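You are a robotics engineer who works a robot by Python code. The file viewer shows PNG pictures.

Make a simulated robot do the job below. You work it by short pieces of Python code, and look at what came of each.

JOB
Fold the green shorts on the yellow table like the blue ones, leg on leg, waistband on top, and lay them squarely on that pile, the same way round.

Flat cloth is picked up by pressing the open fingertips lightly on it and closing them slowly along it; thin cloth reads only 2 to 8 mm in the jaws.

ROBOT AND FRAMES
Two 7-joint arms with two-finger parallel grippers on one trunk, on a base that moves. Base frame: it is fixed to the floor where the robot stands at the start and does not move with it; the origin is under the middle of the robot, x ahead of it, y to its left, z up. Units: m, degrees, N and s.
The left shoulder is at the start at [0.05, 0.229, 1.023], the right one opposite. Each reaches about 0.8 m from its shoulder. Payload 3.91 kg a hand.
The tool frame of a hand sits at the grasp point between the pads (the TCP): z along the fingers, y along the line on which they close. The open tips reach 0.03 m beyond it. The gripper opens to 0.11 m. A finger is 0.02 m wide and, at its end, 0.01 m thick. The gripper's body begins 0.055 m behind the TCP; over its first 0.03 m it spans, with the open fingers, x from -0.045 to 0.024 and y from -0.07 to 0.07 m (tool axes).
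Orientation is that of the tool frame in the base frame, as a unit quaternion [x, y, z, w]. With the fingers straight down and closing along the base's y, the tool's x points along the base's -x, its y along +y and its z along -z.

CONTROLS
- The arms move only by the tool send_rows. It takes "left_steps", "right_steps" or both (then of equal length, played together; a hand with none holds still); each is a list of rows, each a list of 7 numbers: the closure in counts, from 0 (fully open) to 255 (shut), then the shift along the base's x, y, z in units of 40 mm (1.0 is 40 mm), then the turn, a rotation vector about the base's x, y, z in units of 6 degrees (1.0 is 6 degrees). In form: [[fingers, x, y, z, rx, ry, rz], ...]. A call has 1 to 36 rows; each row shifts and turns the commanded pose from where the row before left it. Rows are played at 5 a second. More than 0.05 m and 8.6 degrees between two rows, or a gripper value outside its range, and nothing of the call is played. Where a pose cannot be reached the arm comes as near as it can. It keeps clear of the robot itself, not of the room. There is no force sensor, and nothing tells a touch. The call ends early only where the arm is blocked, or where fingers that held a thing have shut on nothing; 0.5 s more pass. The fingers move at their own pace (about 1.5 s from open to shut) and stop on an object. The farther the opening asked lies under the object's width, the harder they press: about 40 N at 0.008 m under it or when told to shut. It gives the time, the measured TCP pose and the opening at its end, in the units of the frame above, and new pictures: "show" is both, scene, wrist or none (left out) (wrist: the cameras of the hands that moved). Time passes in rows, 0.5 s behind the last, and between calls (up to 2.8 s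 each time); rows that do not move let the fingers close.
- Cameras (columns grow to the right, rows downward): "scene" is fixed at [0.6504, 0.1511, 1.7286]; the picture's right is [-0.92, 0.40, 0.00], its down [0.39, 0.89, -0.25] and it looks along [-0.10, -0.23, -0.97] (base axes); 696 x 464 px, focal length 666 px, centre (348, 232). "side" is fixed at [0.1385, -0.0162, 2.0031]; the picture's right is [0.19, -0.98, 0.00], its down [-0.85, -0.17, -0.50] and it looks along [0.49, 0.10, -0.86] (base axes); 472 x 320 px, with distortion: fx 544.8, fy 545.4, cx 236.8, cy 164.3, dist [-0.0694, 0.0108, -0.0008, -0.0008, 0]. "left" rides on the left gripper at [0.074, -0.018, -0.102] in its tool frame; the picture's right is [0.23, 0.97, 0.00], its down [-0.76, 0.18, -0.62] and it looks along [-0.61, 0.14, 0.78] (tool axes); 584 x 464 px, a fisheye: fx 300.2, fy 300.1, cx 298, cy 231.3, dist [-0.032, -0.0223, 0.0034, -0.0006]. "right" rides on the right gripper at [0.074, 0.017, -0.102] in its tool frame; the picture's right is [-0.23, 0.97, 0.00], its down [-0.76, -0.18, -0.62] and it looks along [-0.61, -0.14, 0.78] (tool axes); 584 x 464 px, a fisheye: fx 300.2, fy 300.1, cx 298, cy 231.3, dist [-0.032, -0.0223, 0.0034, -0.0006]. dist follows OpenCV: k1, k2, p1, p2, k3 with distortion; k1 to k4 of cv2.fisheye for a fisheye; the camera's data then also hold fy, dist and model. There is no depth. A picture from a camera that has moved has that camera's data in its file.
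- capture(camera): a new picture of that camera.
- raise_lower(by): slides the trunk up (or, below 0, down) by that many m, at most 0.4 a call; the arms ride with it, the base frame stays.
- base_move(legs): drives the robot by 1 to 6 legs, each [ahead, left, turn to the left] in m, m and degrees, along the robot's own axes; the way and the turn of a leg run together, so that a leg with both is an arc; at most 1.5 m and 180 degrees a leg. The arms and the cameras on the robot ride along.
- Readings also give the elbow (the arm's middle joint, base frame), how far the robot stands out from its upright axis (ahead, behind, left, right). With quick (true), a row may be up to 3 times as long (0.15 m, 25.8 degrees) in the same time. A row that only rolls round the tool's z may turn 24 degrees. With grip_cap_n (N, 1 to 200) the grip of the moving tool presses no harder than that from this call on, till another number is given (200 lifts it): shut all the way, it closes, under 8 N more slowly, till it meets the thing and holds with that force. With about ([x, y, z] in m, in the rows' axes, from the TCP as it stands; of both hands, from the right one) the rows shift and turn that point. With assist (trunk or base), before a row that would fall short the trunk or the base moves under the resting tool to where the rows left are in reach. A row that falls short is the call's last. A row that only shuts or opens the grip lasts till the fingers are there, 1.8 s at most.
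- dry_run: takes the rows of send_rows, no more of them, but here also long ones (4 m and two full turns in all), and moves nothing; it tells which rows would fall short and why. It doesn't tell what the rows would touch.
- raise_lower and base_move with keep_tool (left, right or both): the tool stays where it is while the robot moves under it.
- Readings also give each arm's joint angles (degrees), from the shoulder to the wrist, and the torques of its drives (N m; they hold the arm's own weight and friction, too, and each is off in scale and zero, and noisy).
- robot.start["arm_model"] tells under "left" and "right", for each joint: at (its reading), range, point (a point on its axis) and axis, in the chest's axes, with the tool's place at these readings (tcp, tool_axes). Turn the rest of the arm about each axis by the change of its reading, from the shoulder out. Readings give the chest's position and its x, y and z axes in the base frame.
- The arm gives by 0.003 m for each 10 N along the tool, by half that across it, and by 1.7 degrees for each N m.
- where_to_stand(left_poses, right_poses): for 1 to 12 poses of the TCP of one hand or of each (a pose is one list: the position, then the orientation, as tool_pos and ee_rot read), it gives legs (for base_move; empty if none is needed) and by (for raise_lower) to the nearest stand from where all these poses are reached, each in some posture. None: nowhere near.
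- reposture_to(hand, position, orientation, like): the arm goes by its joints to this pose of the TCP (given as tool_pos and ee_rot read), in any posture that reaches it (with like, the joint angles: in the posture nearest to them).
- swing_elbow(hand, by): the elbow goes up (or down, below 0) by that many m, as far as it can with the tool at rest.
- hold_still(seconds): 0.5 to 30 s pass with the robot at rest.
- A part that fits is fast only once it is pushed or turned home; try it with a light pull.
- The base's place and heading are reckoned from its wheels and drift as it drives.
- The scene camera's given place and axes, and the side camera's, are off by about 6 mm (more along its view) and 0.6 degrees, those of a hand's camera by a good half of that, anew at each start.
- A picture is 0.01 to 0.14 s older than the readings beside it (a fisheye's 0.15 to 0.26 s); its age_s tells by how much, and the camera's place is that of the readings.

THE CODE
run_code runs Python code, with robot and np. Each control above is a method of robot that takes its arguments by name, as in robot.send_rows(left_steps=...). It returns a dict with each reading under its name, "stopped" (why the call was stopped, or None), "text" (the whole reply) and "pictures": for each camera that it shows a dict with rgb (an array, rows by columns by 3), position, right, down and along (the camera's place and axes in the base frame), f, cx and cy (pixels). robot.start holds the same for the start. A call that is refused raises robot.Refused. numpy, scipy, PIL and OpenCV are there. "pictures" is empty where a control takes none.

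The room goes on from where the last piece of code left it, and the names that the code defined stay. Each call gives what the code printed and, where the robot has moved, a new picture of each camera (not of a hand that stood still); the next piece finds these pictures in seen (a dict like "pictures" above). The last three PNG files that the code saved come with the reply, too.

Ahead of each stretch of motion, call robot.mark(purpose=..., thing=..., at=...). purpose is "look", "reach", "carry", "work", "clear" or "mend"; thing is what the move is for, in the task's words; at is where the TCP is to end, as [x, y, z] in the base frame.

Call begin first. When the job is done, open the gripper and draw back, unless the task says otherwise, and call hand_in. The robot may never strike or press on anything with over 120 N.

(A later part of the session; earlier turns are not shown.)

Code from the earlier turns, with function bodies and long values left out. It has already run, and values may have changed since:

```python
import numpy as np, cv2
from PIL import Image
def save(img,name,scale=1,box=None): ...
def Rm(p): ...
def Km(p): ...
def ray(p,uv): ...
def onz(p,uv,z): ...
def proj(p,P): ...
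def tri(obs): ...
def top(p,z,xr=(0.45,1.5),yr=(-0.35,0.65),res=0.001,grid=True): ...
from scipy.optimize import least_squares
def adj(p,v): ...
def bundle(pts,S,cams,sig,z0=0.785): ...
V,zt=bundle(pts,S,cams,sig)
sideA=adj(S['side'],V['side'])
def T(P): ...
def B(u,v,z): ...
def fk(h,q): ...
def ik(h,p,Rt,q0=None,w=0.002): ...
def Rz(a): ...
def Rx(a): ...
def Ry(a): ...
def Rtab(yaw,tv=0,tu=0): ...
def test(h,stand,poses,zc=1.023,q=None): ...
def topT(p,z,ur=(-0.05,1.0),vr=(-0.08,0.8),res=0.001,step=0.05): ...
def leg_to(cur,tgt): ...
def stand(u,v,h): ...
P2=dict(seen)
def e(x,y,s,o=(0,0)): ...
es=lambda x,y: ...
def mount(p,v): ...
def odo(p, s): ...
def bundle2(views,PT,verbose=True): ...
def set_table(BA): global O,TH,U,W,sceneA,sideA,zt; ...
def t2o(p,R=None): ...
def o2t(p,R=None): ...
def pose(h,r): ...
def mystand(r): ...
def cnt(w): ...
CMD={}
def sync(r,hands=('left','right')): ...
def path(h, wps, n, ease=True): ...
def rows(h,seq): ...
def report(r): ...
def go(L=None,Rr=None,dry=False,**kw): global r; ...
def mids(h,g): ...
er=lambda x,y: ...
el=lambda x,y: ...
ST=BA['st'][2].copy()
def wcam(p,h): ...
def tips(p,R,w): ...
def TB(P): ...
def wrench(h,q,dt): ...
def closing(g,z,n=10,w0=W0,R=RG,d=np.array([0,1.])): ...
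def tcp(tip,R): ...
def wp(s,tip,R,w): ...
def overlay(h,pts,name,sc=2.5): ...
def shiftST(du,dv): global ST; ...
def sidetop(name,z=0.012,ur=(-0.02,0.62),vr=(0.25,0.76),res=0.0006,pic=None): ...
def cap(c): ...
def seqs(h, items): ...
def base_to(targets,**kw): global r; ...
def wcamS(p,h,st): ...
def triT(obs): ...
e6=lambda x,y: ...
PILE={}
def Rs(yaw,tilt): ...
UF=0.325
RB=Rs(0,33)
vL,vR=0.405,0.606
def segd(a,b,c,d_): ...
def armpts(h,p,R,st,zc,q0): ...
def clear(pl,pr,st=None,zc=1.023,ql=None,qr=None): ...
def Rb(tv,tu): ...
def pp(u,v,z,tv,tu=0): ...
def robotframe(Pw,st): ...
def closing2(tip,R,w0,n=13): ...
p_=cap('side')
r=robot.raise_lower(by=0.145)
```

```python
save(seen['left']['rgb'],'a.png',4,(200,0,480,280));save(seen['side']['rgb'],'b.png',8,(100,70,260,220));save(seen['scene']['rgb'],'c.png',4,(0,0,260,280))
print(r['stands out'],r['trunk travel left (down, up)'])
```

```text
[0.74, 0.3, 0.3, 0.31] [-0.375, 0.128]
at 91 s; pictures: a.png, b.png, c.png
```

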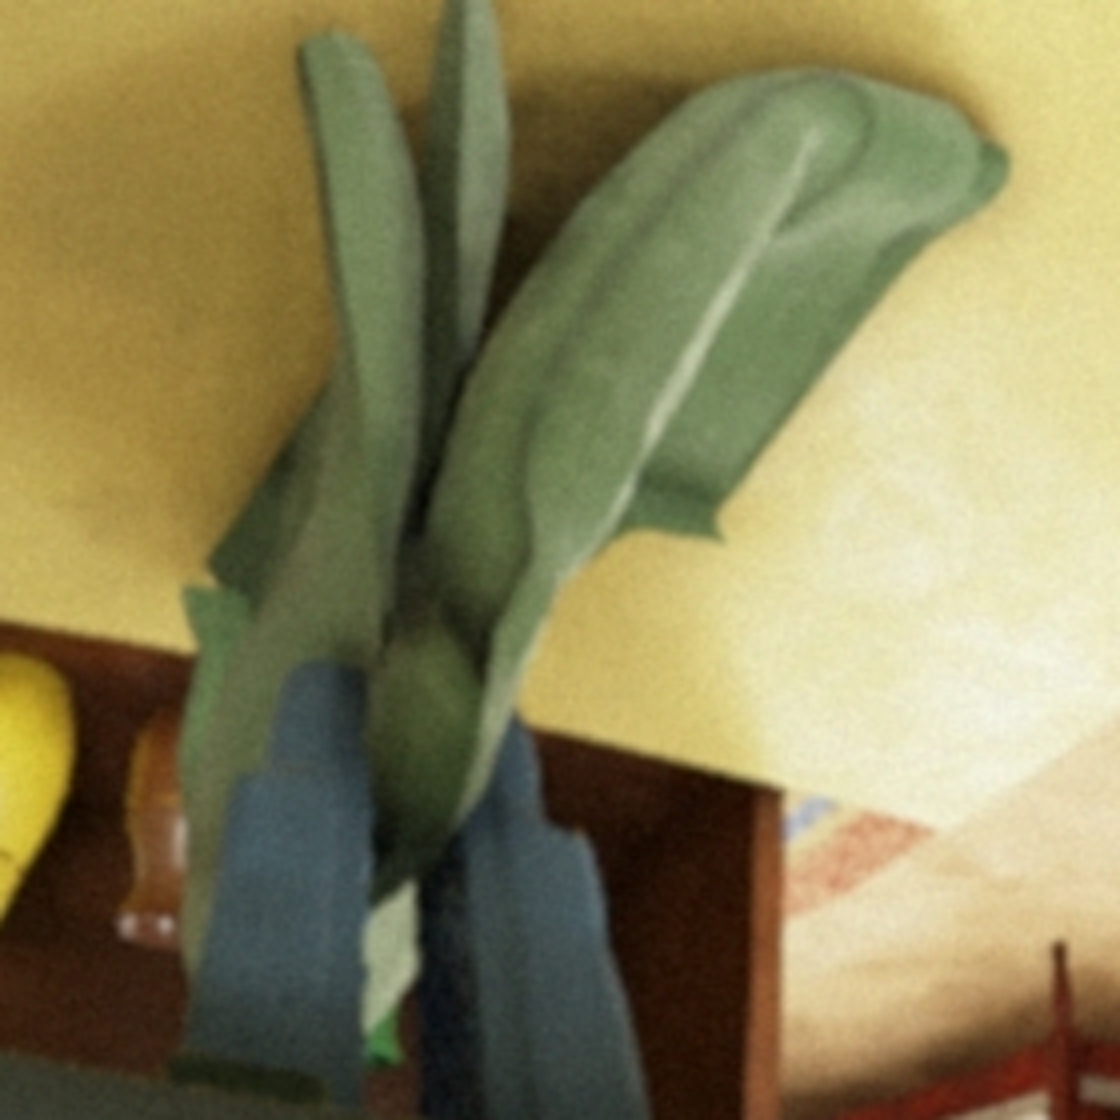

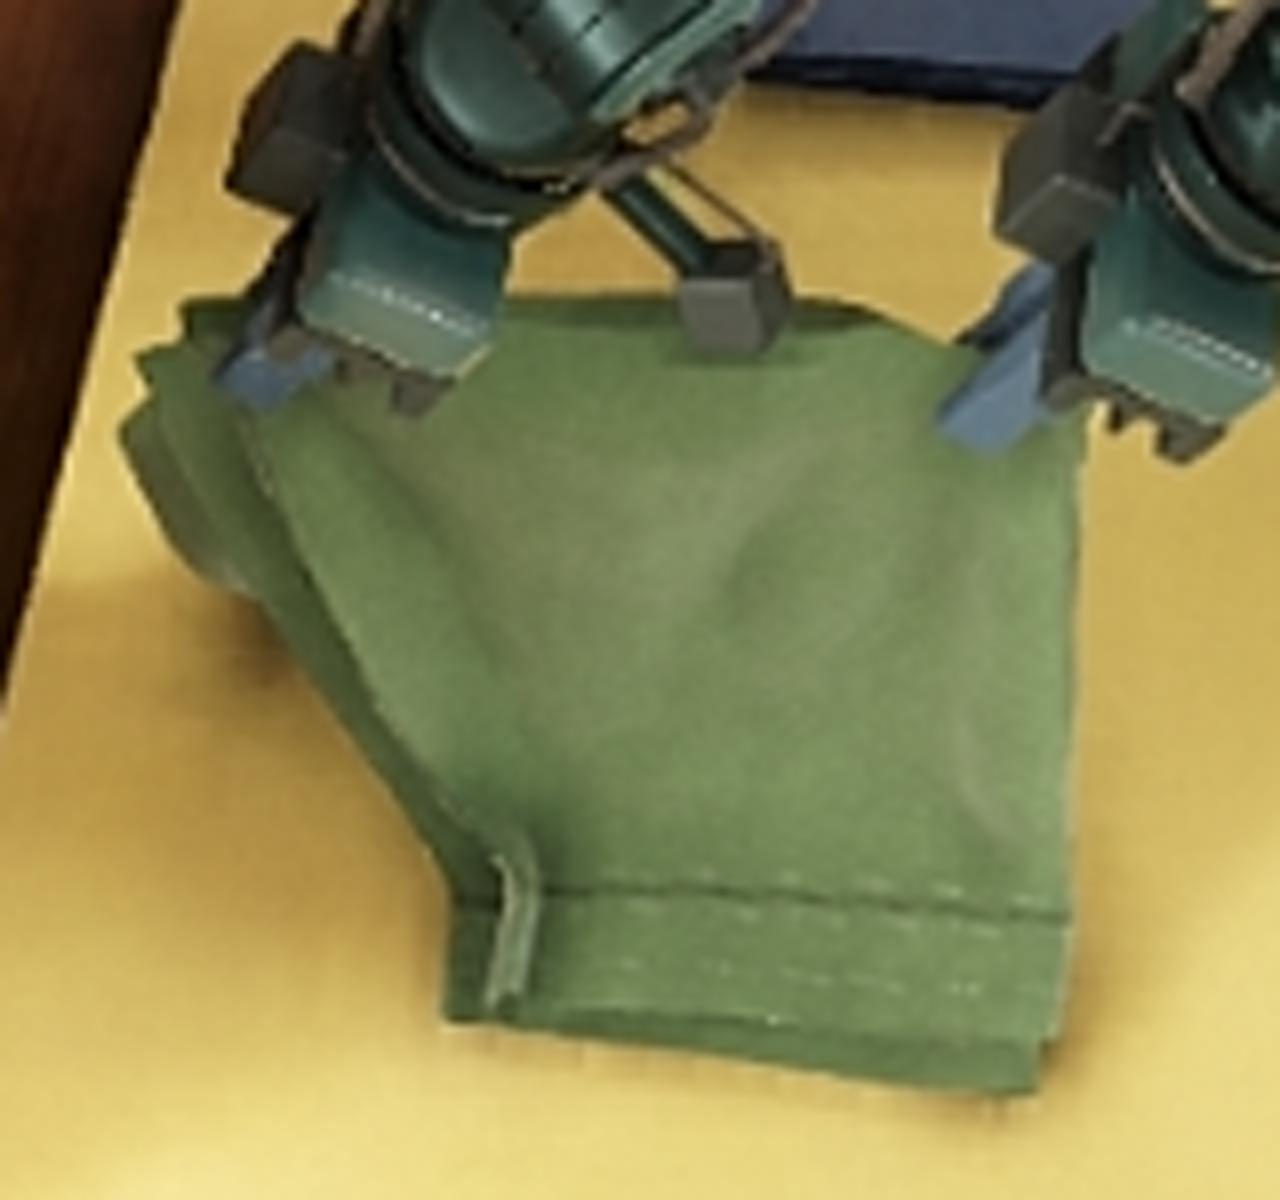

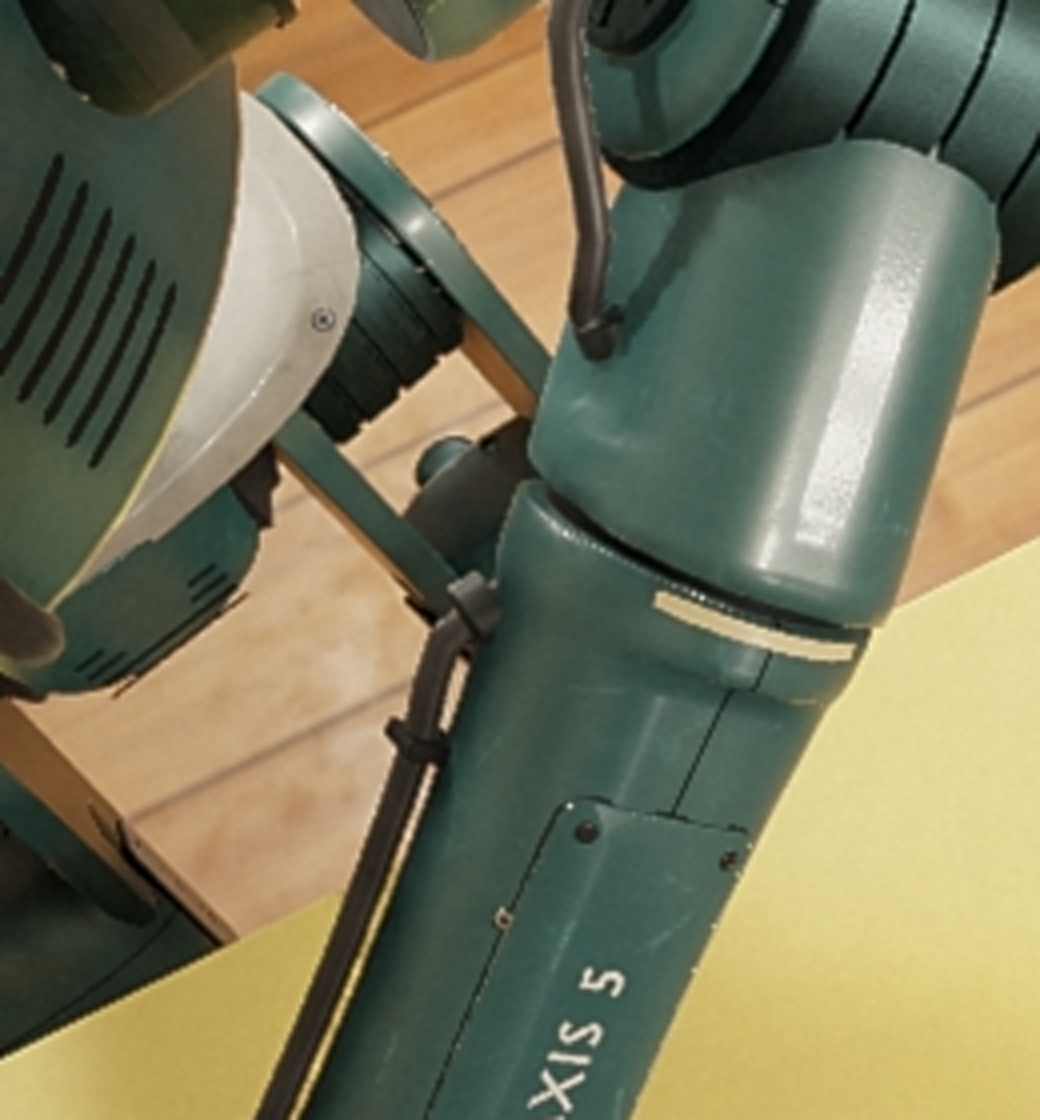

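```python
cl=wcam(seen['left'],'left')
def alongv(c,uv,vs):
    o=T(c['position'])[0];d=T(c['position']+ray(c,uv)[0])[0]-o
    return [(o+d*(v-o[1])/d[1]).round(3).tolist() for v in vs]
print(T(cl['position']))
print('top inner',alongv(cl,(279,9),(0.385,0.395,0.405)))
print('top outer',alongv(cl,(247,147),(0.62,0.635,0.65)))
print('low outer',alongv(cl,(252.5,141),(0.645,0.66,0.675)))
print('waist inner',triT([(cl,(452,42)),(sideA,e(1035,1093,8,(100,70)))]))
print('waist lip',triT([(cl,(381,135)),(sideA,e(503,1000,8,(100,70)))]))
```

```text
[[0.3458 0.2742 1.0746]]
top inner [[0.365, 0.385, 0.87], [0.367, 0.395, 0.852], [0.369, 0.405, 0.833]]
top outer [[0.382, 0.62, 0.845], [0.383, 0.635, 0.835], [0.385, 0.65, 0.825]]
low outer [[0.378, 0.645, 0.815], [0.38, 0.66, 0.805], [0.381, 0.675, 0.794]]
waist inner (array([0.2044, 0.3801, 0.817 ]), [0.0069, 0.0069])
waist lip (array([0.2158, 0.5411, 0.8308]), [0.0057, 0.0057])
at 91 s; pictures: none, as the robot has not moved
```

```python
def tipof(h): p,R,_=CMD[h];return p+R@[0,0,0.03]
tl,tr=tipof('left'),tipof('right');print(tl,tr)
D=np.array([0.058,0,-0.035])
La=path('left',[wp(1,tl+D,RB,0)],8);Ra=path('right',[wp(1,tr+D,RB,0)],8)
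clear(La[-1],Ra[-1],zc=r['chest position'][2])
go(La,Ra)
```

```text
[0.32859774 0.4070469  1.00308163] [0.32793213 0.60355672 1.00265036]
gap 0.036 body fore err 0.000 0.000 elbow 81 54
t 95.4 stopped None {"left joints allow a turn about the tool's z of": [250.0, -90.0], "right joints allow a turn about the tool's z of": [290.0, -50.0]}
left [0.3861 0.3902 0.9933] dev mm [-0.5 -0.5  0.1] deg 0.2 w 0.0085 elb [0.15 0.14 1.28] 
   q [115.7, -9.1, -120.2, 81.8, 86.5, -52.9, 82.1] tq [16.78, 3.38, 3.9, -4.7, -0.42, -0.08, 0.04]
right [0.3866 0.5868 0.9931] dev mm [ 0.6 -0.4  0.3] deg 0.3 w 0.0075 elb [0.59 0.27 1.21] 
   q [102.6, 15.7, -118.3, 55.8, -94.3, 56.9, -120.7] tq [19.86, 0.19, 5.15, -2.05, -0.26, -0.56, 0.02]
stand [  0.387  -0.138 103.406] chest z 1.1544
at 96 s; pictures: scene, right, left, side
```

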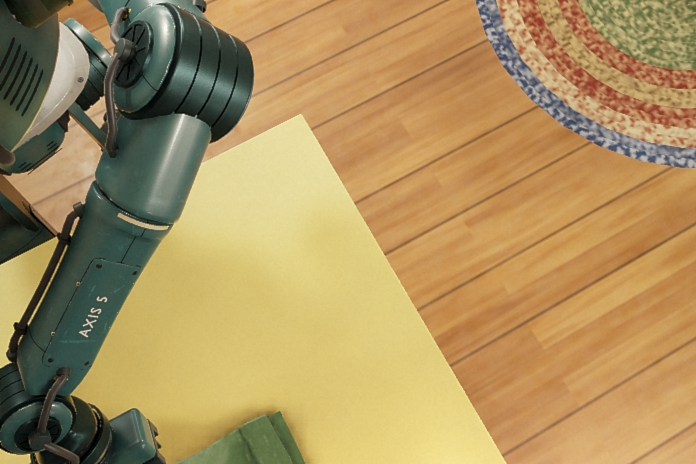

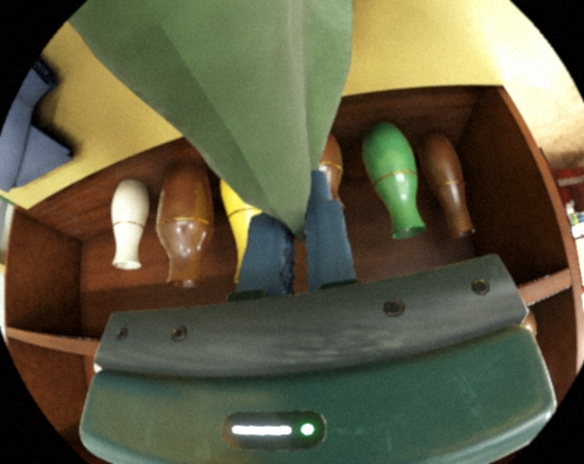

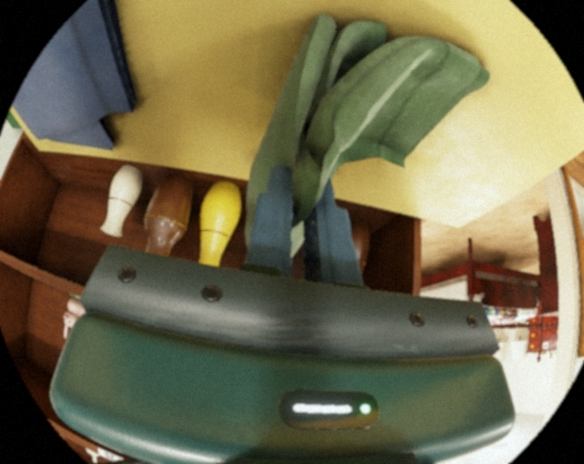

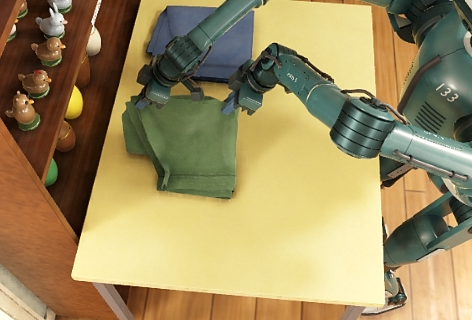

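```python
base_to([(0.675,-0.149,101)])
```

```text
[[-0.072 -0.279 -2.406]]
t 103.4 stopped stopped in leg 1: the robot was blocked (the scanner: something stands in the base's way); the commanded pose is now the measured one {'stopped in leg 1': "the robot was blocked (the scanner: something stands in the base's way); the commanded pose is now the measured one"}
left [0.6726 0.3842 0.9931] dev mm [0. 0. 0.] deg 0.0 w 0.0085 elb [0.43 0.15 1.28] 
   q [115.7, -9.2, -120.3, 81.7, 86.5, -52.9, 82.2] tq [16.37, 3.18, 3.86, -4.5, -0.53, 0.05, 0.07]
right [0.6809 0.58   0.9929] dev mm [0. 0. 0.] deg 0.0 w 0.0075 elb [0.88 0.26 1.21] 
   q [102.5, 15.7, -118.3, 55.8, -94.3, 56.9, -120.8] tq [19.8, 0.21, 4.79, -2.59, -0.39, -0.49, 0.05]
stand [  0.654  -0.144 101.106] chest z 1.1542
at 104 s; pictures: scene, right, left, side
```

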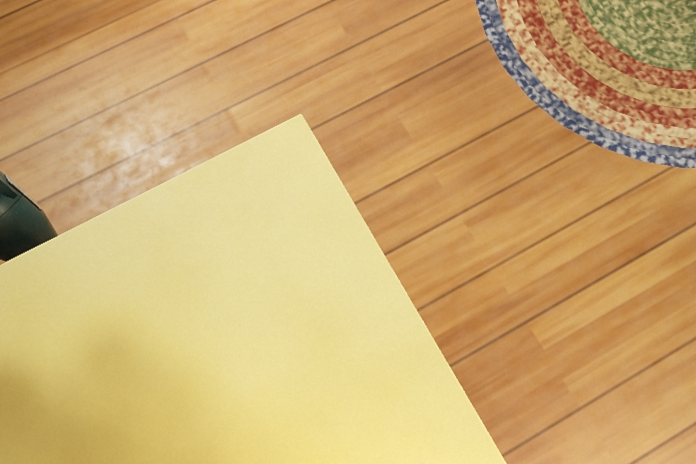

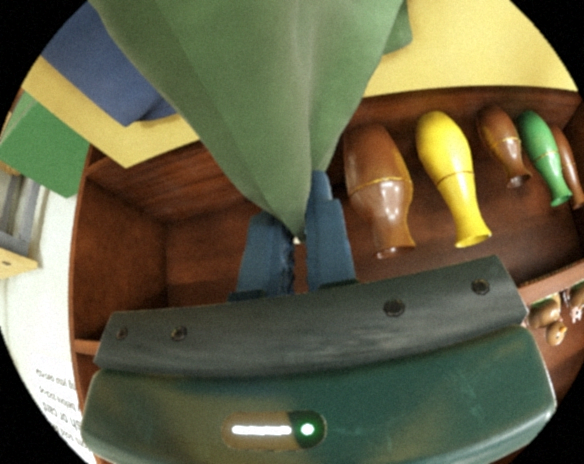

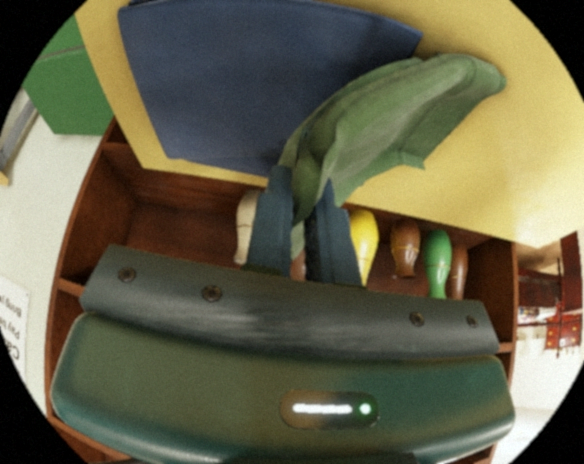

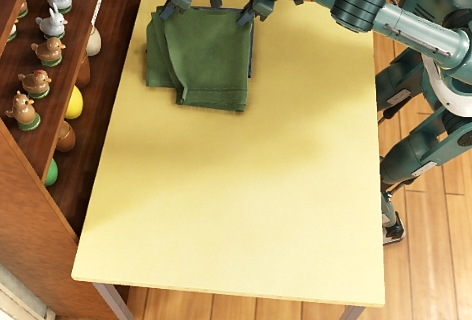

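```python
P9={c:cap(c) for c in('side','left','right')}
report(r)
save(P9['left']['rgb'],'a.png',2.8,(20,0,584,290));save(P9['side']['rgb'],'b.png',9,(125,0,285,125));save(P9['right']['rgb'],'c.png',2.7,(0,0,584,260))
```

```text
t 103.4 stopped stopped in leg 1: the robot was blocked (the scanner: something stands in the base's way); the commanded pose is now the measured one {'stopped in leg 1': "the robot was blocked (the scanner: something stands in the base's way); the commanded pose is now the measured one"}
left [0.6726 0.3842 0.9931] dev mm [0. 0. 0.] deg 0.0 w 0.0085 elb [0.43 0.15 1.28] 
   q [115.7, -9.2, -120.3, 81.7, 86.5, -52.9, 82.2] tq [16.37, 3.18, 3.86, -4.5, -0.53, 0.05, 0.07]
right [0.6809 0.58   0.9929] dev mm [0. 0. 0.] deg 0.0 w 0.0075 elb [0.88 0.26 1.21] 
   q [102.5, 15.7, -118.3, 55.8, -94.3, 56.9, -120.8] tq [19.8, 0.21, 4.79, -2.59, -0.39, -0.49, 0.05]
stand [  0.654  -0.144 101.106] chest z 1.1542
at 104 s; pictures: a.png, b.png, c.png
```

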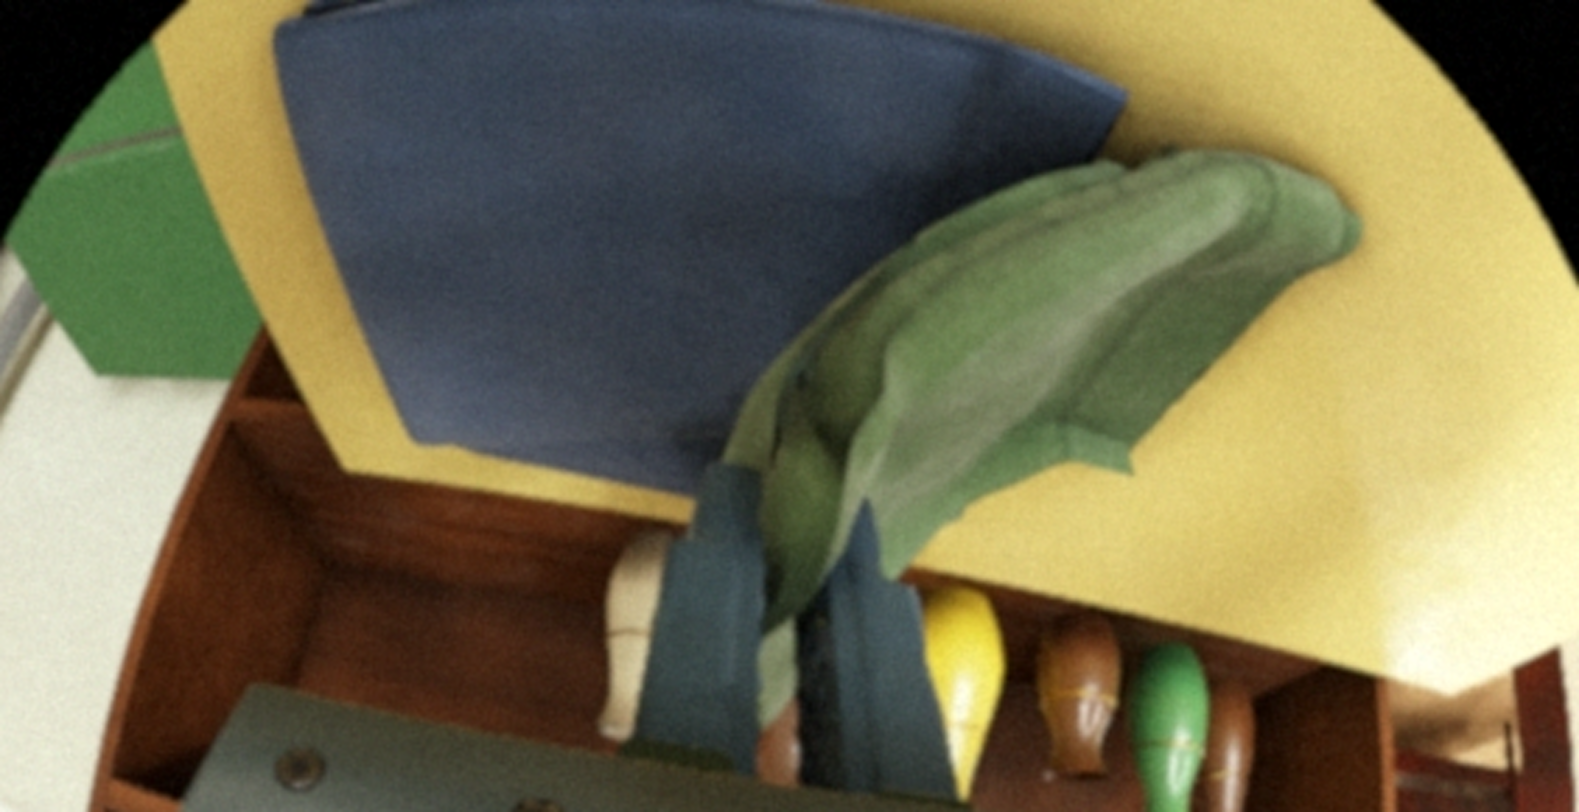

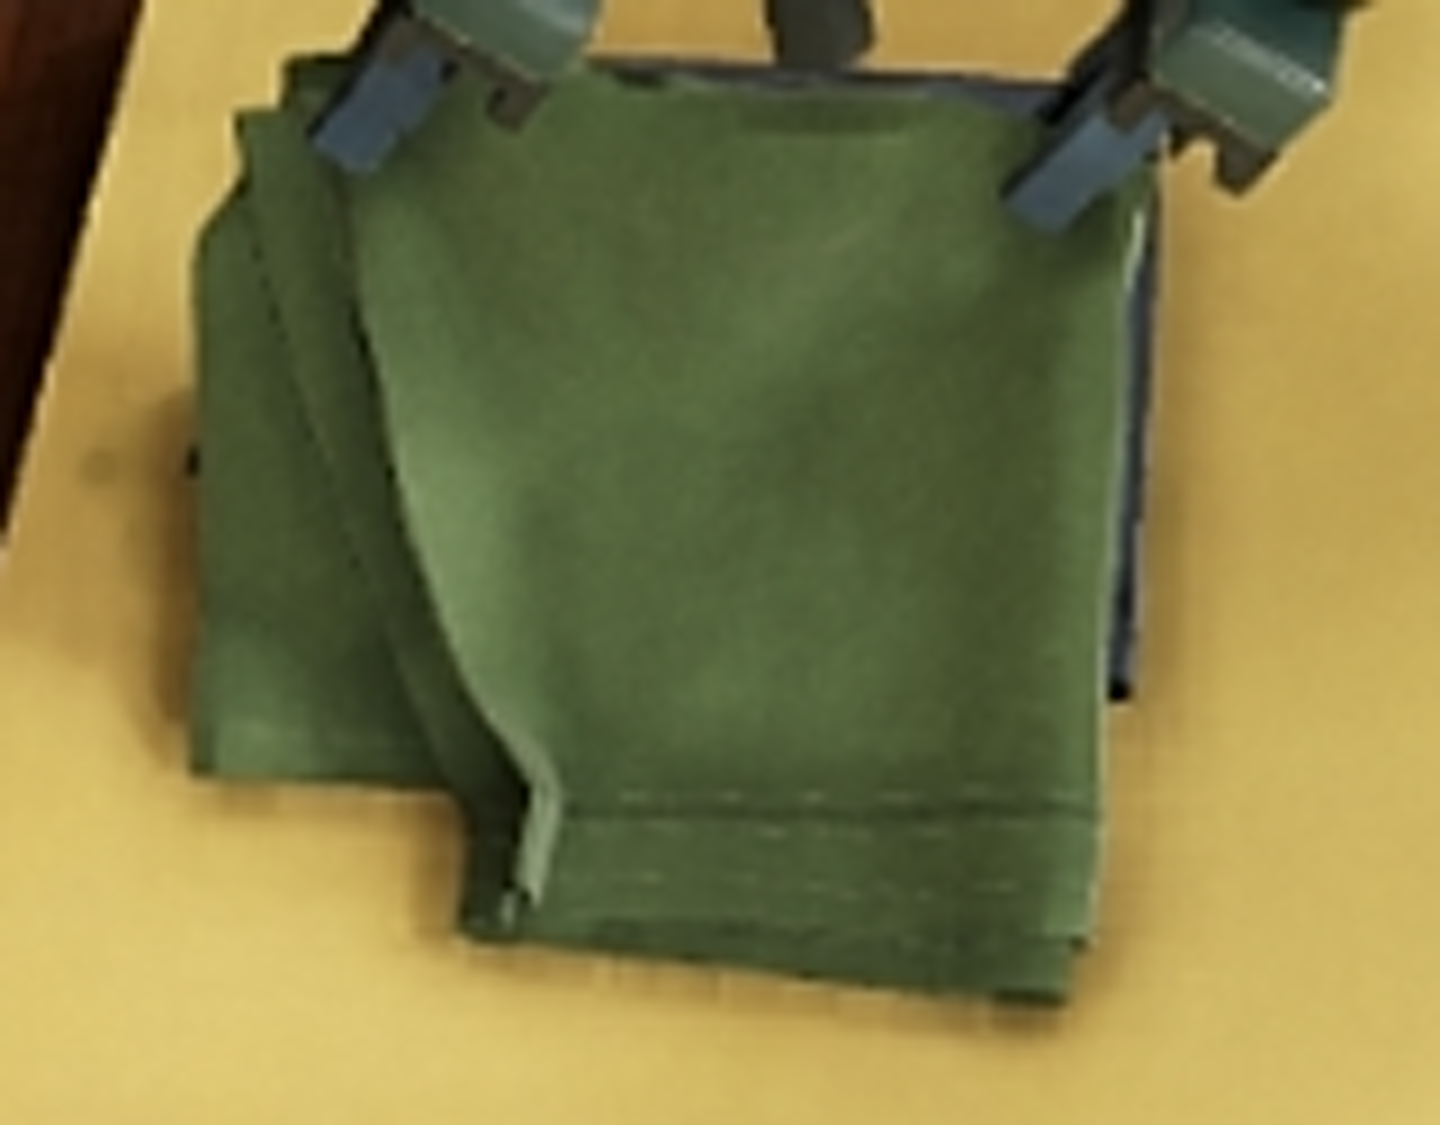

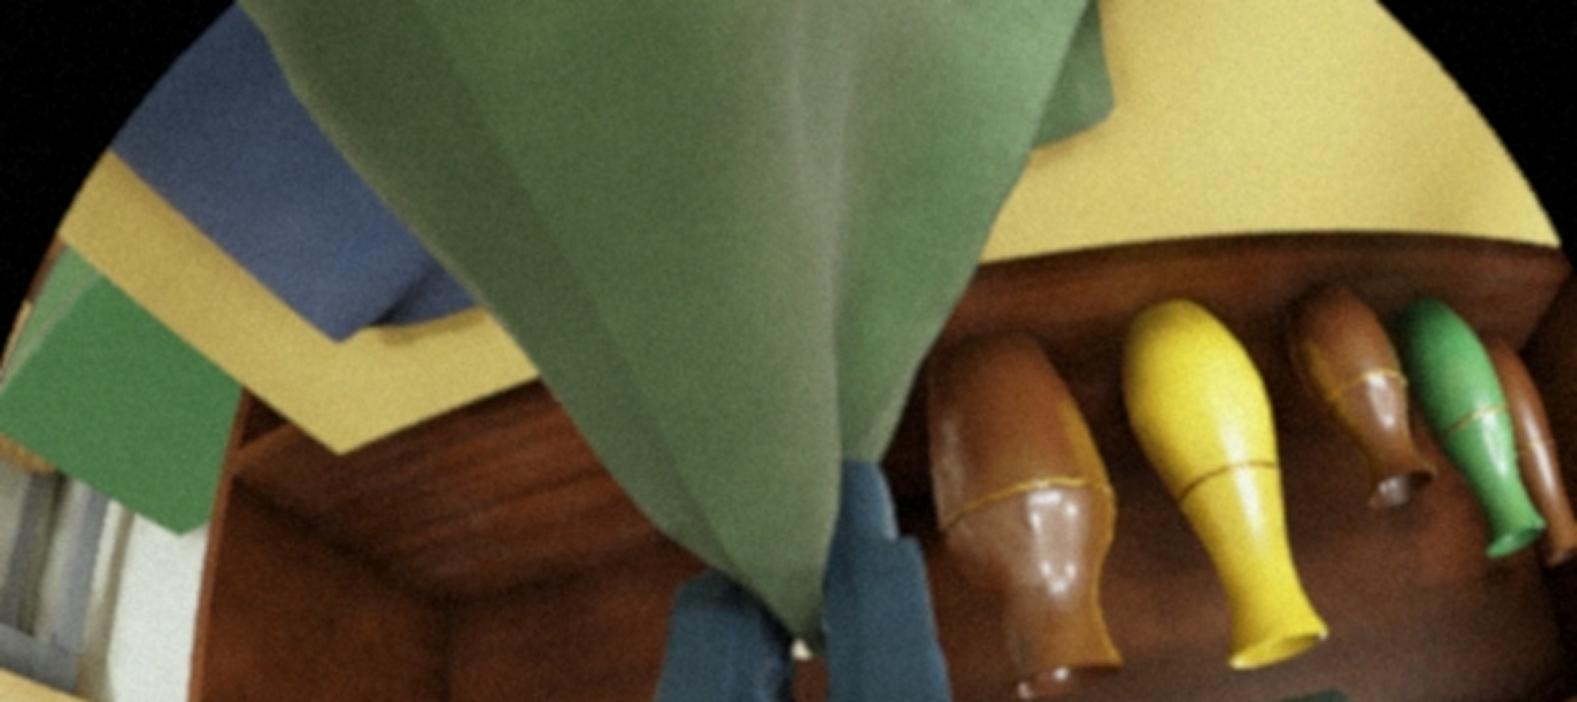

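```python
el=lambda x,y:e(x,y,2.8,(20,0));er=lambda x,y:e(x,y,2.7)
def fitST(obs,pics):
    def f(s):
        out=[]
        for h,uv,X in obs: out+=list(proj(wcamS(pics[h],h,s),B(*X))[0]-np.array(uv))
        return np.r_[out,(s-ST)/np.array([0.02,0.02,0.02])]
    s=least_squares(f,ST);print('res',s.fun.round(1));return s.x
obs=[('left',el(343,468),(0.948,0.723,zt)),('left',el(1450,695),(0,0.723,zt)),('right',er(342,455),(0.948,0.723,zt))]
old=ST.copy();new=fitST(obs,P9);print(old,new)
for s in(old,new):
    cl=wcamS(P9['left'],'left',s);cr=wcamS(P9['right'],'right',s)
    print('table FL',T(onz(cl,el(343,468),zt)),T(onz(cr,er(342,455),zt)),'far edge',T(onz(cl,[el(152,42),el(265,322)],zt)).tolist())
    print(' NR',T(onz(cl,el(1127,95),0.817)),'FR',T(onz(cl,el(276,32),0.832)),'FL',T(onz(cl,el(415,440),0.829)),T(onz(cr,er(340,341),0.829)))
print(PILE)
A=cv2.resize(P2['side']['rgb'][0:100,135:275],None,fx=6,fy=6,interpolation=cv2.INTER_CUBIC);Bi=cv2.resize(P9['side']['rgb'][0:100,135:275],None,fx=6,fy=6,interpolation=cv2.INTER_CUBIC)
Image.fromarray(np.hstack([A,Bi])).save('a.png')
```

```text
res [-0.4 -3.2 -2.  -5.6  2.2  0.2  0.7 -0.8  0.9]
[ 0.0505648  -0.01700035 -0.05064695] [ 0.06424198 -0.033649   -0.03314838]
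table FL [[0.9486 0.745  0.7957]] [[0.9476 0.7296 0.7957]] far edge [[0.9431, 0.384, 0.7957], [0.9458, 0.5824, 0.7957]]
 NR [[0.5943 0.3757 0.817 ]] FR [[0.849 0.377 0.832]] FL [[0.8524 0.6369 0.829 ]] [[0.8524 0.6279 0.829 ]]
table FL [[0.9513 0.736  0.7957]] [[0.9506 0.7206 0.7957]] far edge [[0.9521, 0.375, 0.7957], [0.9514, 0.5734, 0.7957]]
 NR [[0.6035 0.3605 0.817 ]] FR [[0.8583 0.3663 0.832 ]] FL [[0.8571 0.6262 0.829 ]] [[0.8572 0.6172 0.829 ]]
{'NR': (array([0.602 , 0.3562, 0.8144]), [0.0001, 0.0001]), 'NL': (array([0.5981, 0.547 , 0.8191]), [0.0007, 0.0007]), 'FR': (array([0.8488, 0.362 , 0.8341]), [0.0002, 0.0002]), 'FL': (array([0.855 , 0.6281, 0.8272]), [0.0018, 0.0018]), 'hem top': (array([0.6659, 0.6453, 0.8161]), [0.0015, 0.0015]), 'hem low': (array([0.6774, 0.6623, 0.8138]), [0.0011, 0.0011])}
at 104 s; pictures: a.png
```

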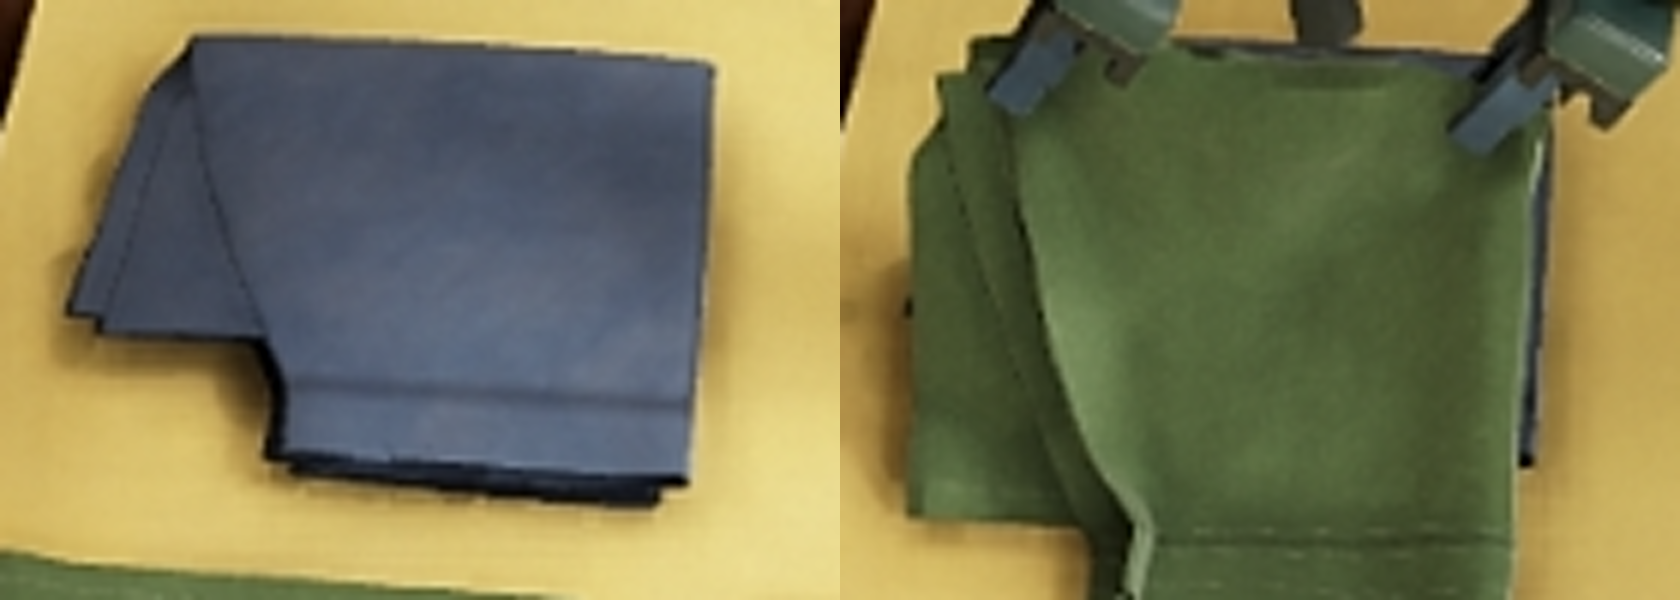

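```python
es9=lambda x,y:e(x,y,9,(125,0))
for h,uv in(('left',es9(1030,213)),('right',es9(338,158))):
    p,R,_=CMD[h];t=p+R@[0,0,0.03]+[-0.012,0,0];print(h,'told',t.round(4),'seen',T(onz(sideA,uv,t[2]-0.005))[0])
print('green waistband',T(onz(sideA,[es9(1068,1003),es9(465,937)],zt+0.008)).tolist(),'hem',T(onz(sideA,es9(193,772),zt+0.008)),'blue NR',T(onz(sideA,es9(1133,686),0.817)))
def test_end(h,u,v,z,tv,tu):
    s=path(h,[wp(1,(u,v,z),Rb(tv,tu),0)],14);d=robot.dry_run(**{h+'_steps':rows(h,s)});print(h,u,v,z,tv,tu,'->',d['text'][:260].replace('\n',' | '))
for a in((0.83,0.397,0.855,33,0),(0.83,0.397,0.855,36,8),(0.83,0.397,0.855,38,15),(0.83,0.397,0.855,45,5),(0.85,0.397,0.855,42,18),(0.87,0.397,0.855,42,25)):test_end('left',*a)
for a in((0.835,0.595,0.855,30,-20),(0.84,0.595,0.855,30,-35)):test_end('right',*a)
```

```text
left told [0.6612 0.4006 0.968 ] seen [0.664  0.3905 0.963 ]
right told [0.6694 0.5963 0.9678] seen [0.6685 0.5962 0.9628]
green waistband [[0.4967, 0.3637, 0.8037], [0.5049, 0.5488, 0.8037]] hem [[0.5607 0.6429 0.8037]] blue NR [[0.6101 0.353  0.817 ]]
left 0.83 0.397 0.855 33 0 -> left hand would fall short: row 10, 11, 12, 13, 14 (row 10: joint 2 at its end (1 is at the shoulder); short by 0.014 m and 0.0 degrees; no clear posture reaches the last pose from here; it does with the base 0.0 m ahead and -0.1 to the left; it does with the 
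left 0.83 0.397 0.855 36 8 -> left hand would fall short: row 12, 13, 14 (row 12: joint 2 at its end (1 is at the shoulder); short by 0.014 m and 1.0 degrees; no clear posture reaches the last pose from here; it does with the base -0.071 m ahead and -0.071 to the left; it does with the too
left 0.83 0.397 0.855 38 15 -> every row is in reach
left 0.83 0.397 0.855 45 5 -> left hand would fall short: row 11, 12, 13, 14 (row 11: joint 2 at its end (1 is at the shoulder); short by 0.003 m and 0.0 degrees; no clear posture reaches the last pose from here; it does with the base -0.071 m ahead and -0.071 to the left; it does with the
left 0.85 0.397 0.855 42 18 -> left hand would fall short: row 13, 14 (row 13: joint 2 at its end (1 is at the shoulder); short by 0.012 m and 1.0 degrees; no clear posture reaches the last pose from here; it does with the base -0.071 m ahead and -0.071 to the left; it does with the tool tu
left 0.87 0.397 0.855 42 25 -> left hand would fall short: row 13, 14 (row 13: joint 2 at its end (1 is at the shoulder); short by 0.012 m and 1.0 degrees; no clear posture reaches the last pose from here; it does with the base -0.071 m ahead and -0.071 to the left; it does with the tool tu
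right 0.835 0.595 0.855 30 -20 -> every row is in reach
right 0.84 0.595 0.855 30 -35 -> every row is in reach
at 104 s; pictures: scene, side
```

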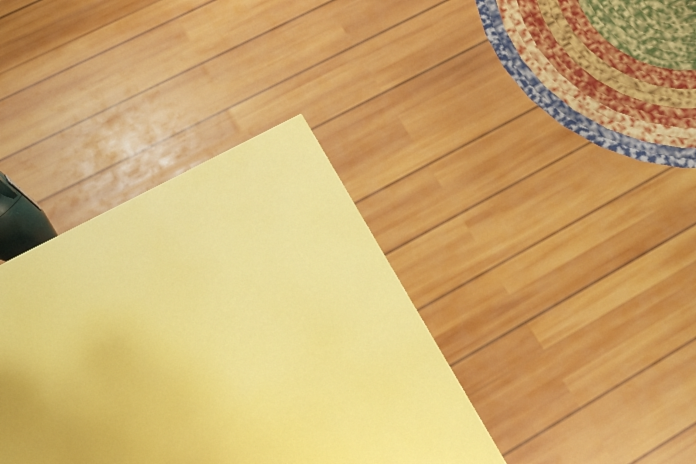

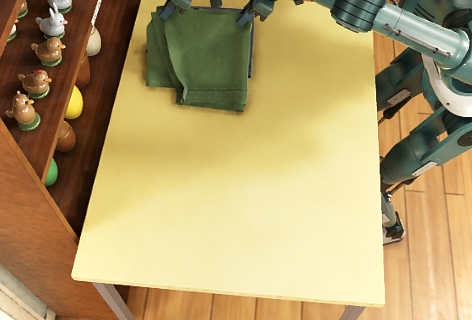

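```python
print(tipof('left'),tipof('right'))
La=path('left',[wp(0.22,(0.712,0.398,0.978),Rb(34,3),0),wp(0.48,(0.758,0.396,0.96),Rb(35,8),0),wp(0.76,(0.802,0.395,0.917),Rb(37,13),0),wp(1,(0.832,0.395,0.869),Rb(38,17),0)],18)
Ra=path('right',[wp(0.22,(0.716,0.594,0.978),Rb(33,-5),0),wp(0.48,(0.76,0.592,0.96),Rb(32,-12),0),wp(0.76,(0.802,0.591,0.917),Rb(31,-20),0),wp(1,(0.832,0.591,0.868),Rb(30,-26),0)],18)
d=go(La,Ra,dry=True)
for i in(4,9,13,17):clear(La[i],Ra[i],zc=r['chest position'][2])
if 'every row' in d['text']:
    robot.mark(purpose='carry',thing='green shorts',at=t2o(Ra[-1][0]).tolist())
    go(La,Ra)
    p_=cap('side');sidetop('a.png',0.04,(0.45,0.95),(0.25,0.76),0.0005,p_)
```

```text
[0.67320112 0.40058165 0.96796998] [0.68137517 0.59634652 0.96776776]
left_steps max step 0.015 m 1.3 deg
right_steps max step 0.015 m 2.0 deg
every row is in reach
gap 0.040 body fore err 0.000 0.000 elbow 77 63
gap 0.051 body fore err 0.000 0.000 elbow 71 68
gap 0.062 body fore err 0.000 0.000 elbow 65 66
gap 0.068 body fore err 0.007 0.000 elbow 63 61
t 108.3 stopped None {"left joints allow a turn about the tool's z of": [260.0, -70.0], "right joints allow a turn about the tool's z of": [350.0, -20.0]}
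left [0.8247 0.3771 0.8918] dev mm [-0.3  0.6  0.2] deg 0.1 w 0.0085 elb [0.51 0.15 1.09] 
   q [76.5, -23.6, -99.2, 58.6, 43.7, -58.4, 92.3] tq [14.89, -1.69, 3.93, 1.9, -0.6, 0.38, 0.18]
right [0.8433 0.5763 0.8928] dev mm [-0.1  0.3  1.4] deg 0.1 w 0.0071 elb [1.03 0.22 1.13] 
   q [85.0, 45.9, -104.7, 62.0, -73.0, 34.1, -153.0] tq [15.86, 1.25, 6.13, -0.59, 0.24, -0.76, 0.06]
stand [  0.654  -0.144 101.206] chest z 1.1551
at 109 s; pictures: scene, right, left, side, a.png
```

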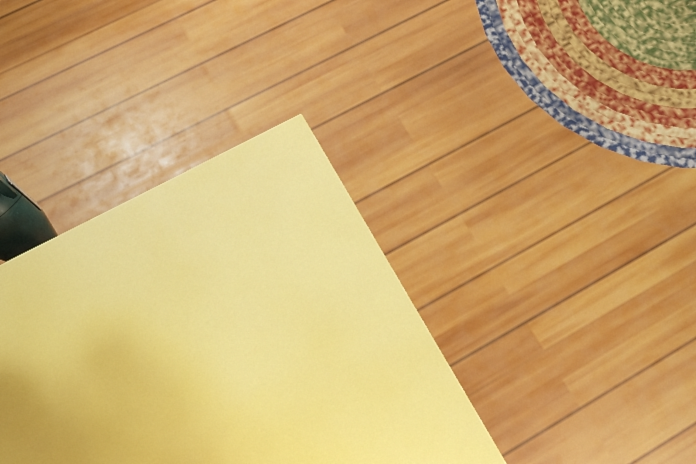

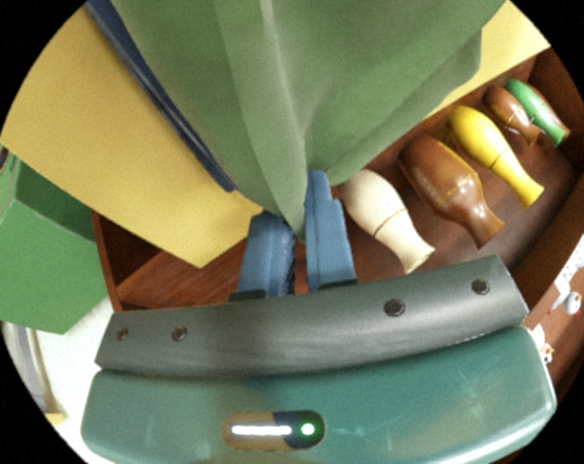

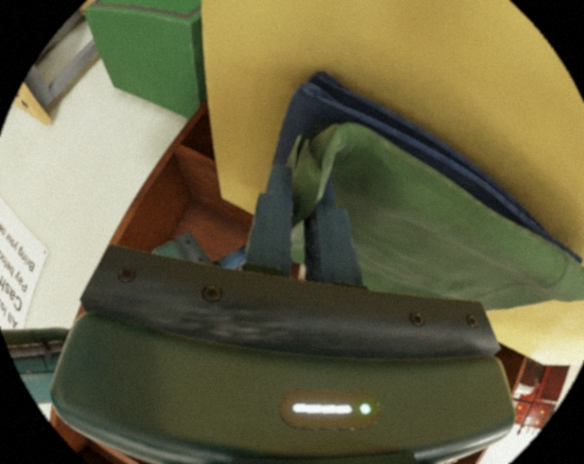

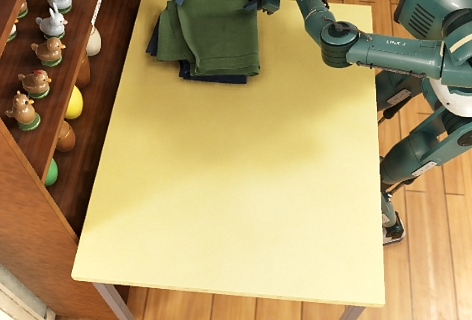

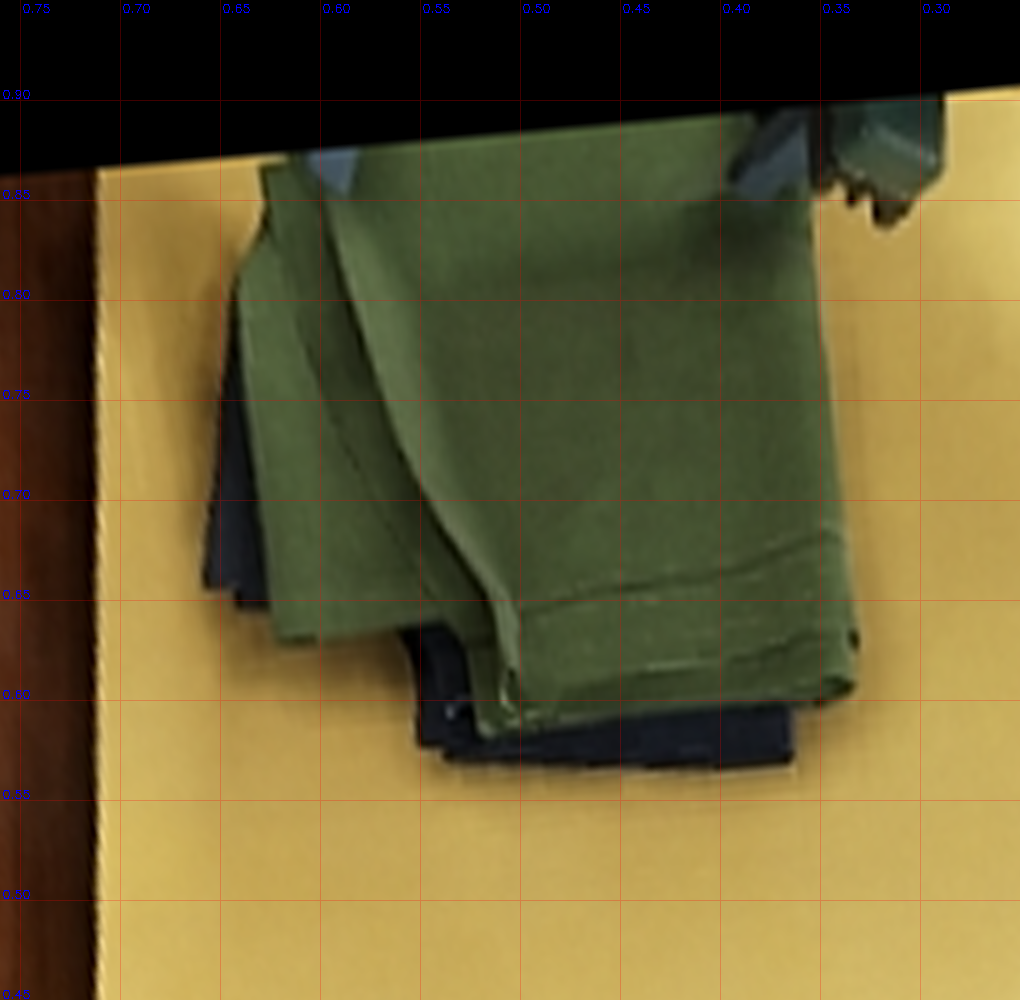

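```python
P10=dict(seen)
save(seen['left']['rgb'],'a.png',4.5,(240,50,584,330))
g_=lambda im:(255*(np.clip(im/255.*1.5,0,1))**0.6).astype(np.uint8)
save(g_(seen['side']['rgb']),'b.png',10,(135,0,275,100))
save(g_(P9['left']['rgb']),'c.png',4.5,(240,0,584,180))
```

```text
at 109 s; pictures: a.png, b.png, c.png
```

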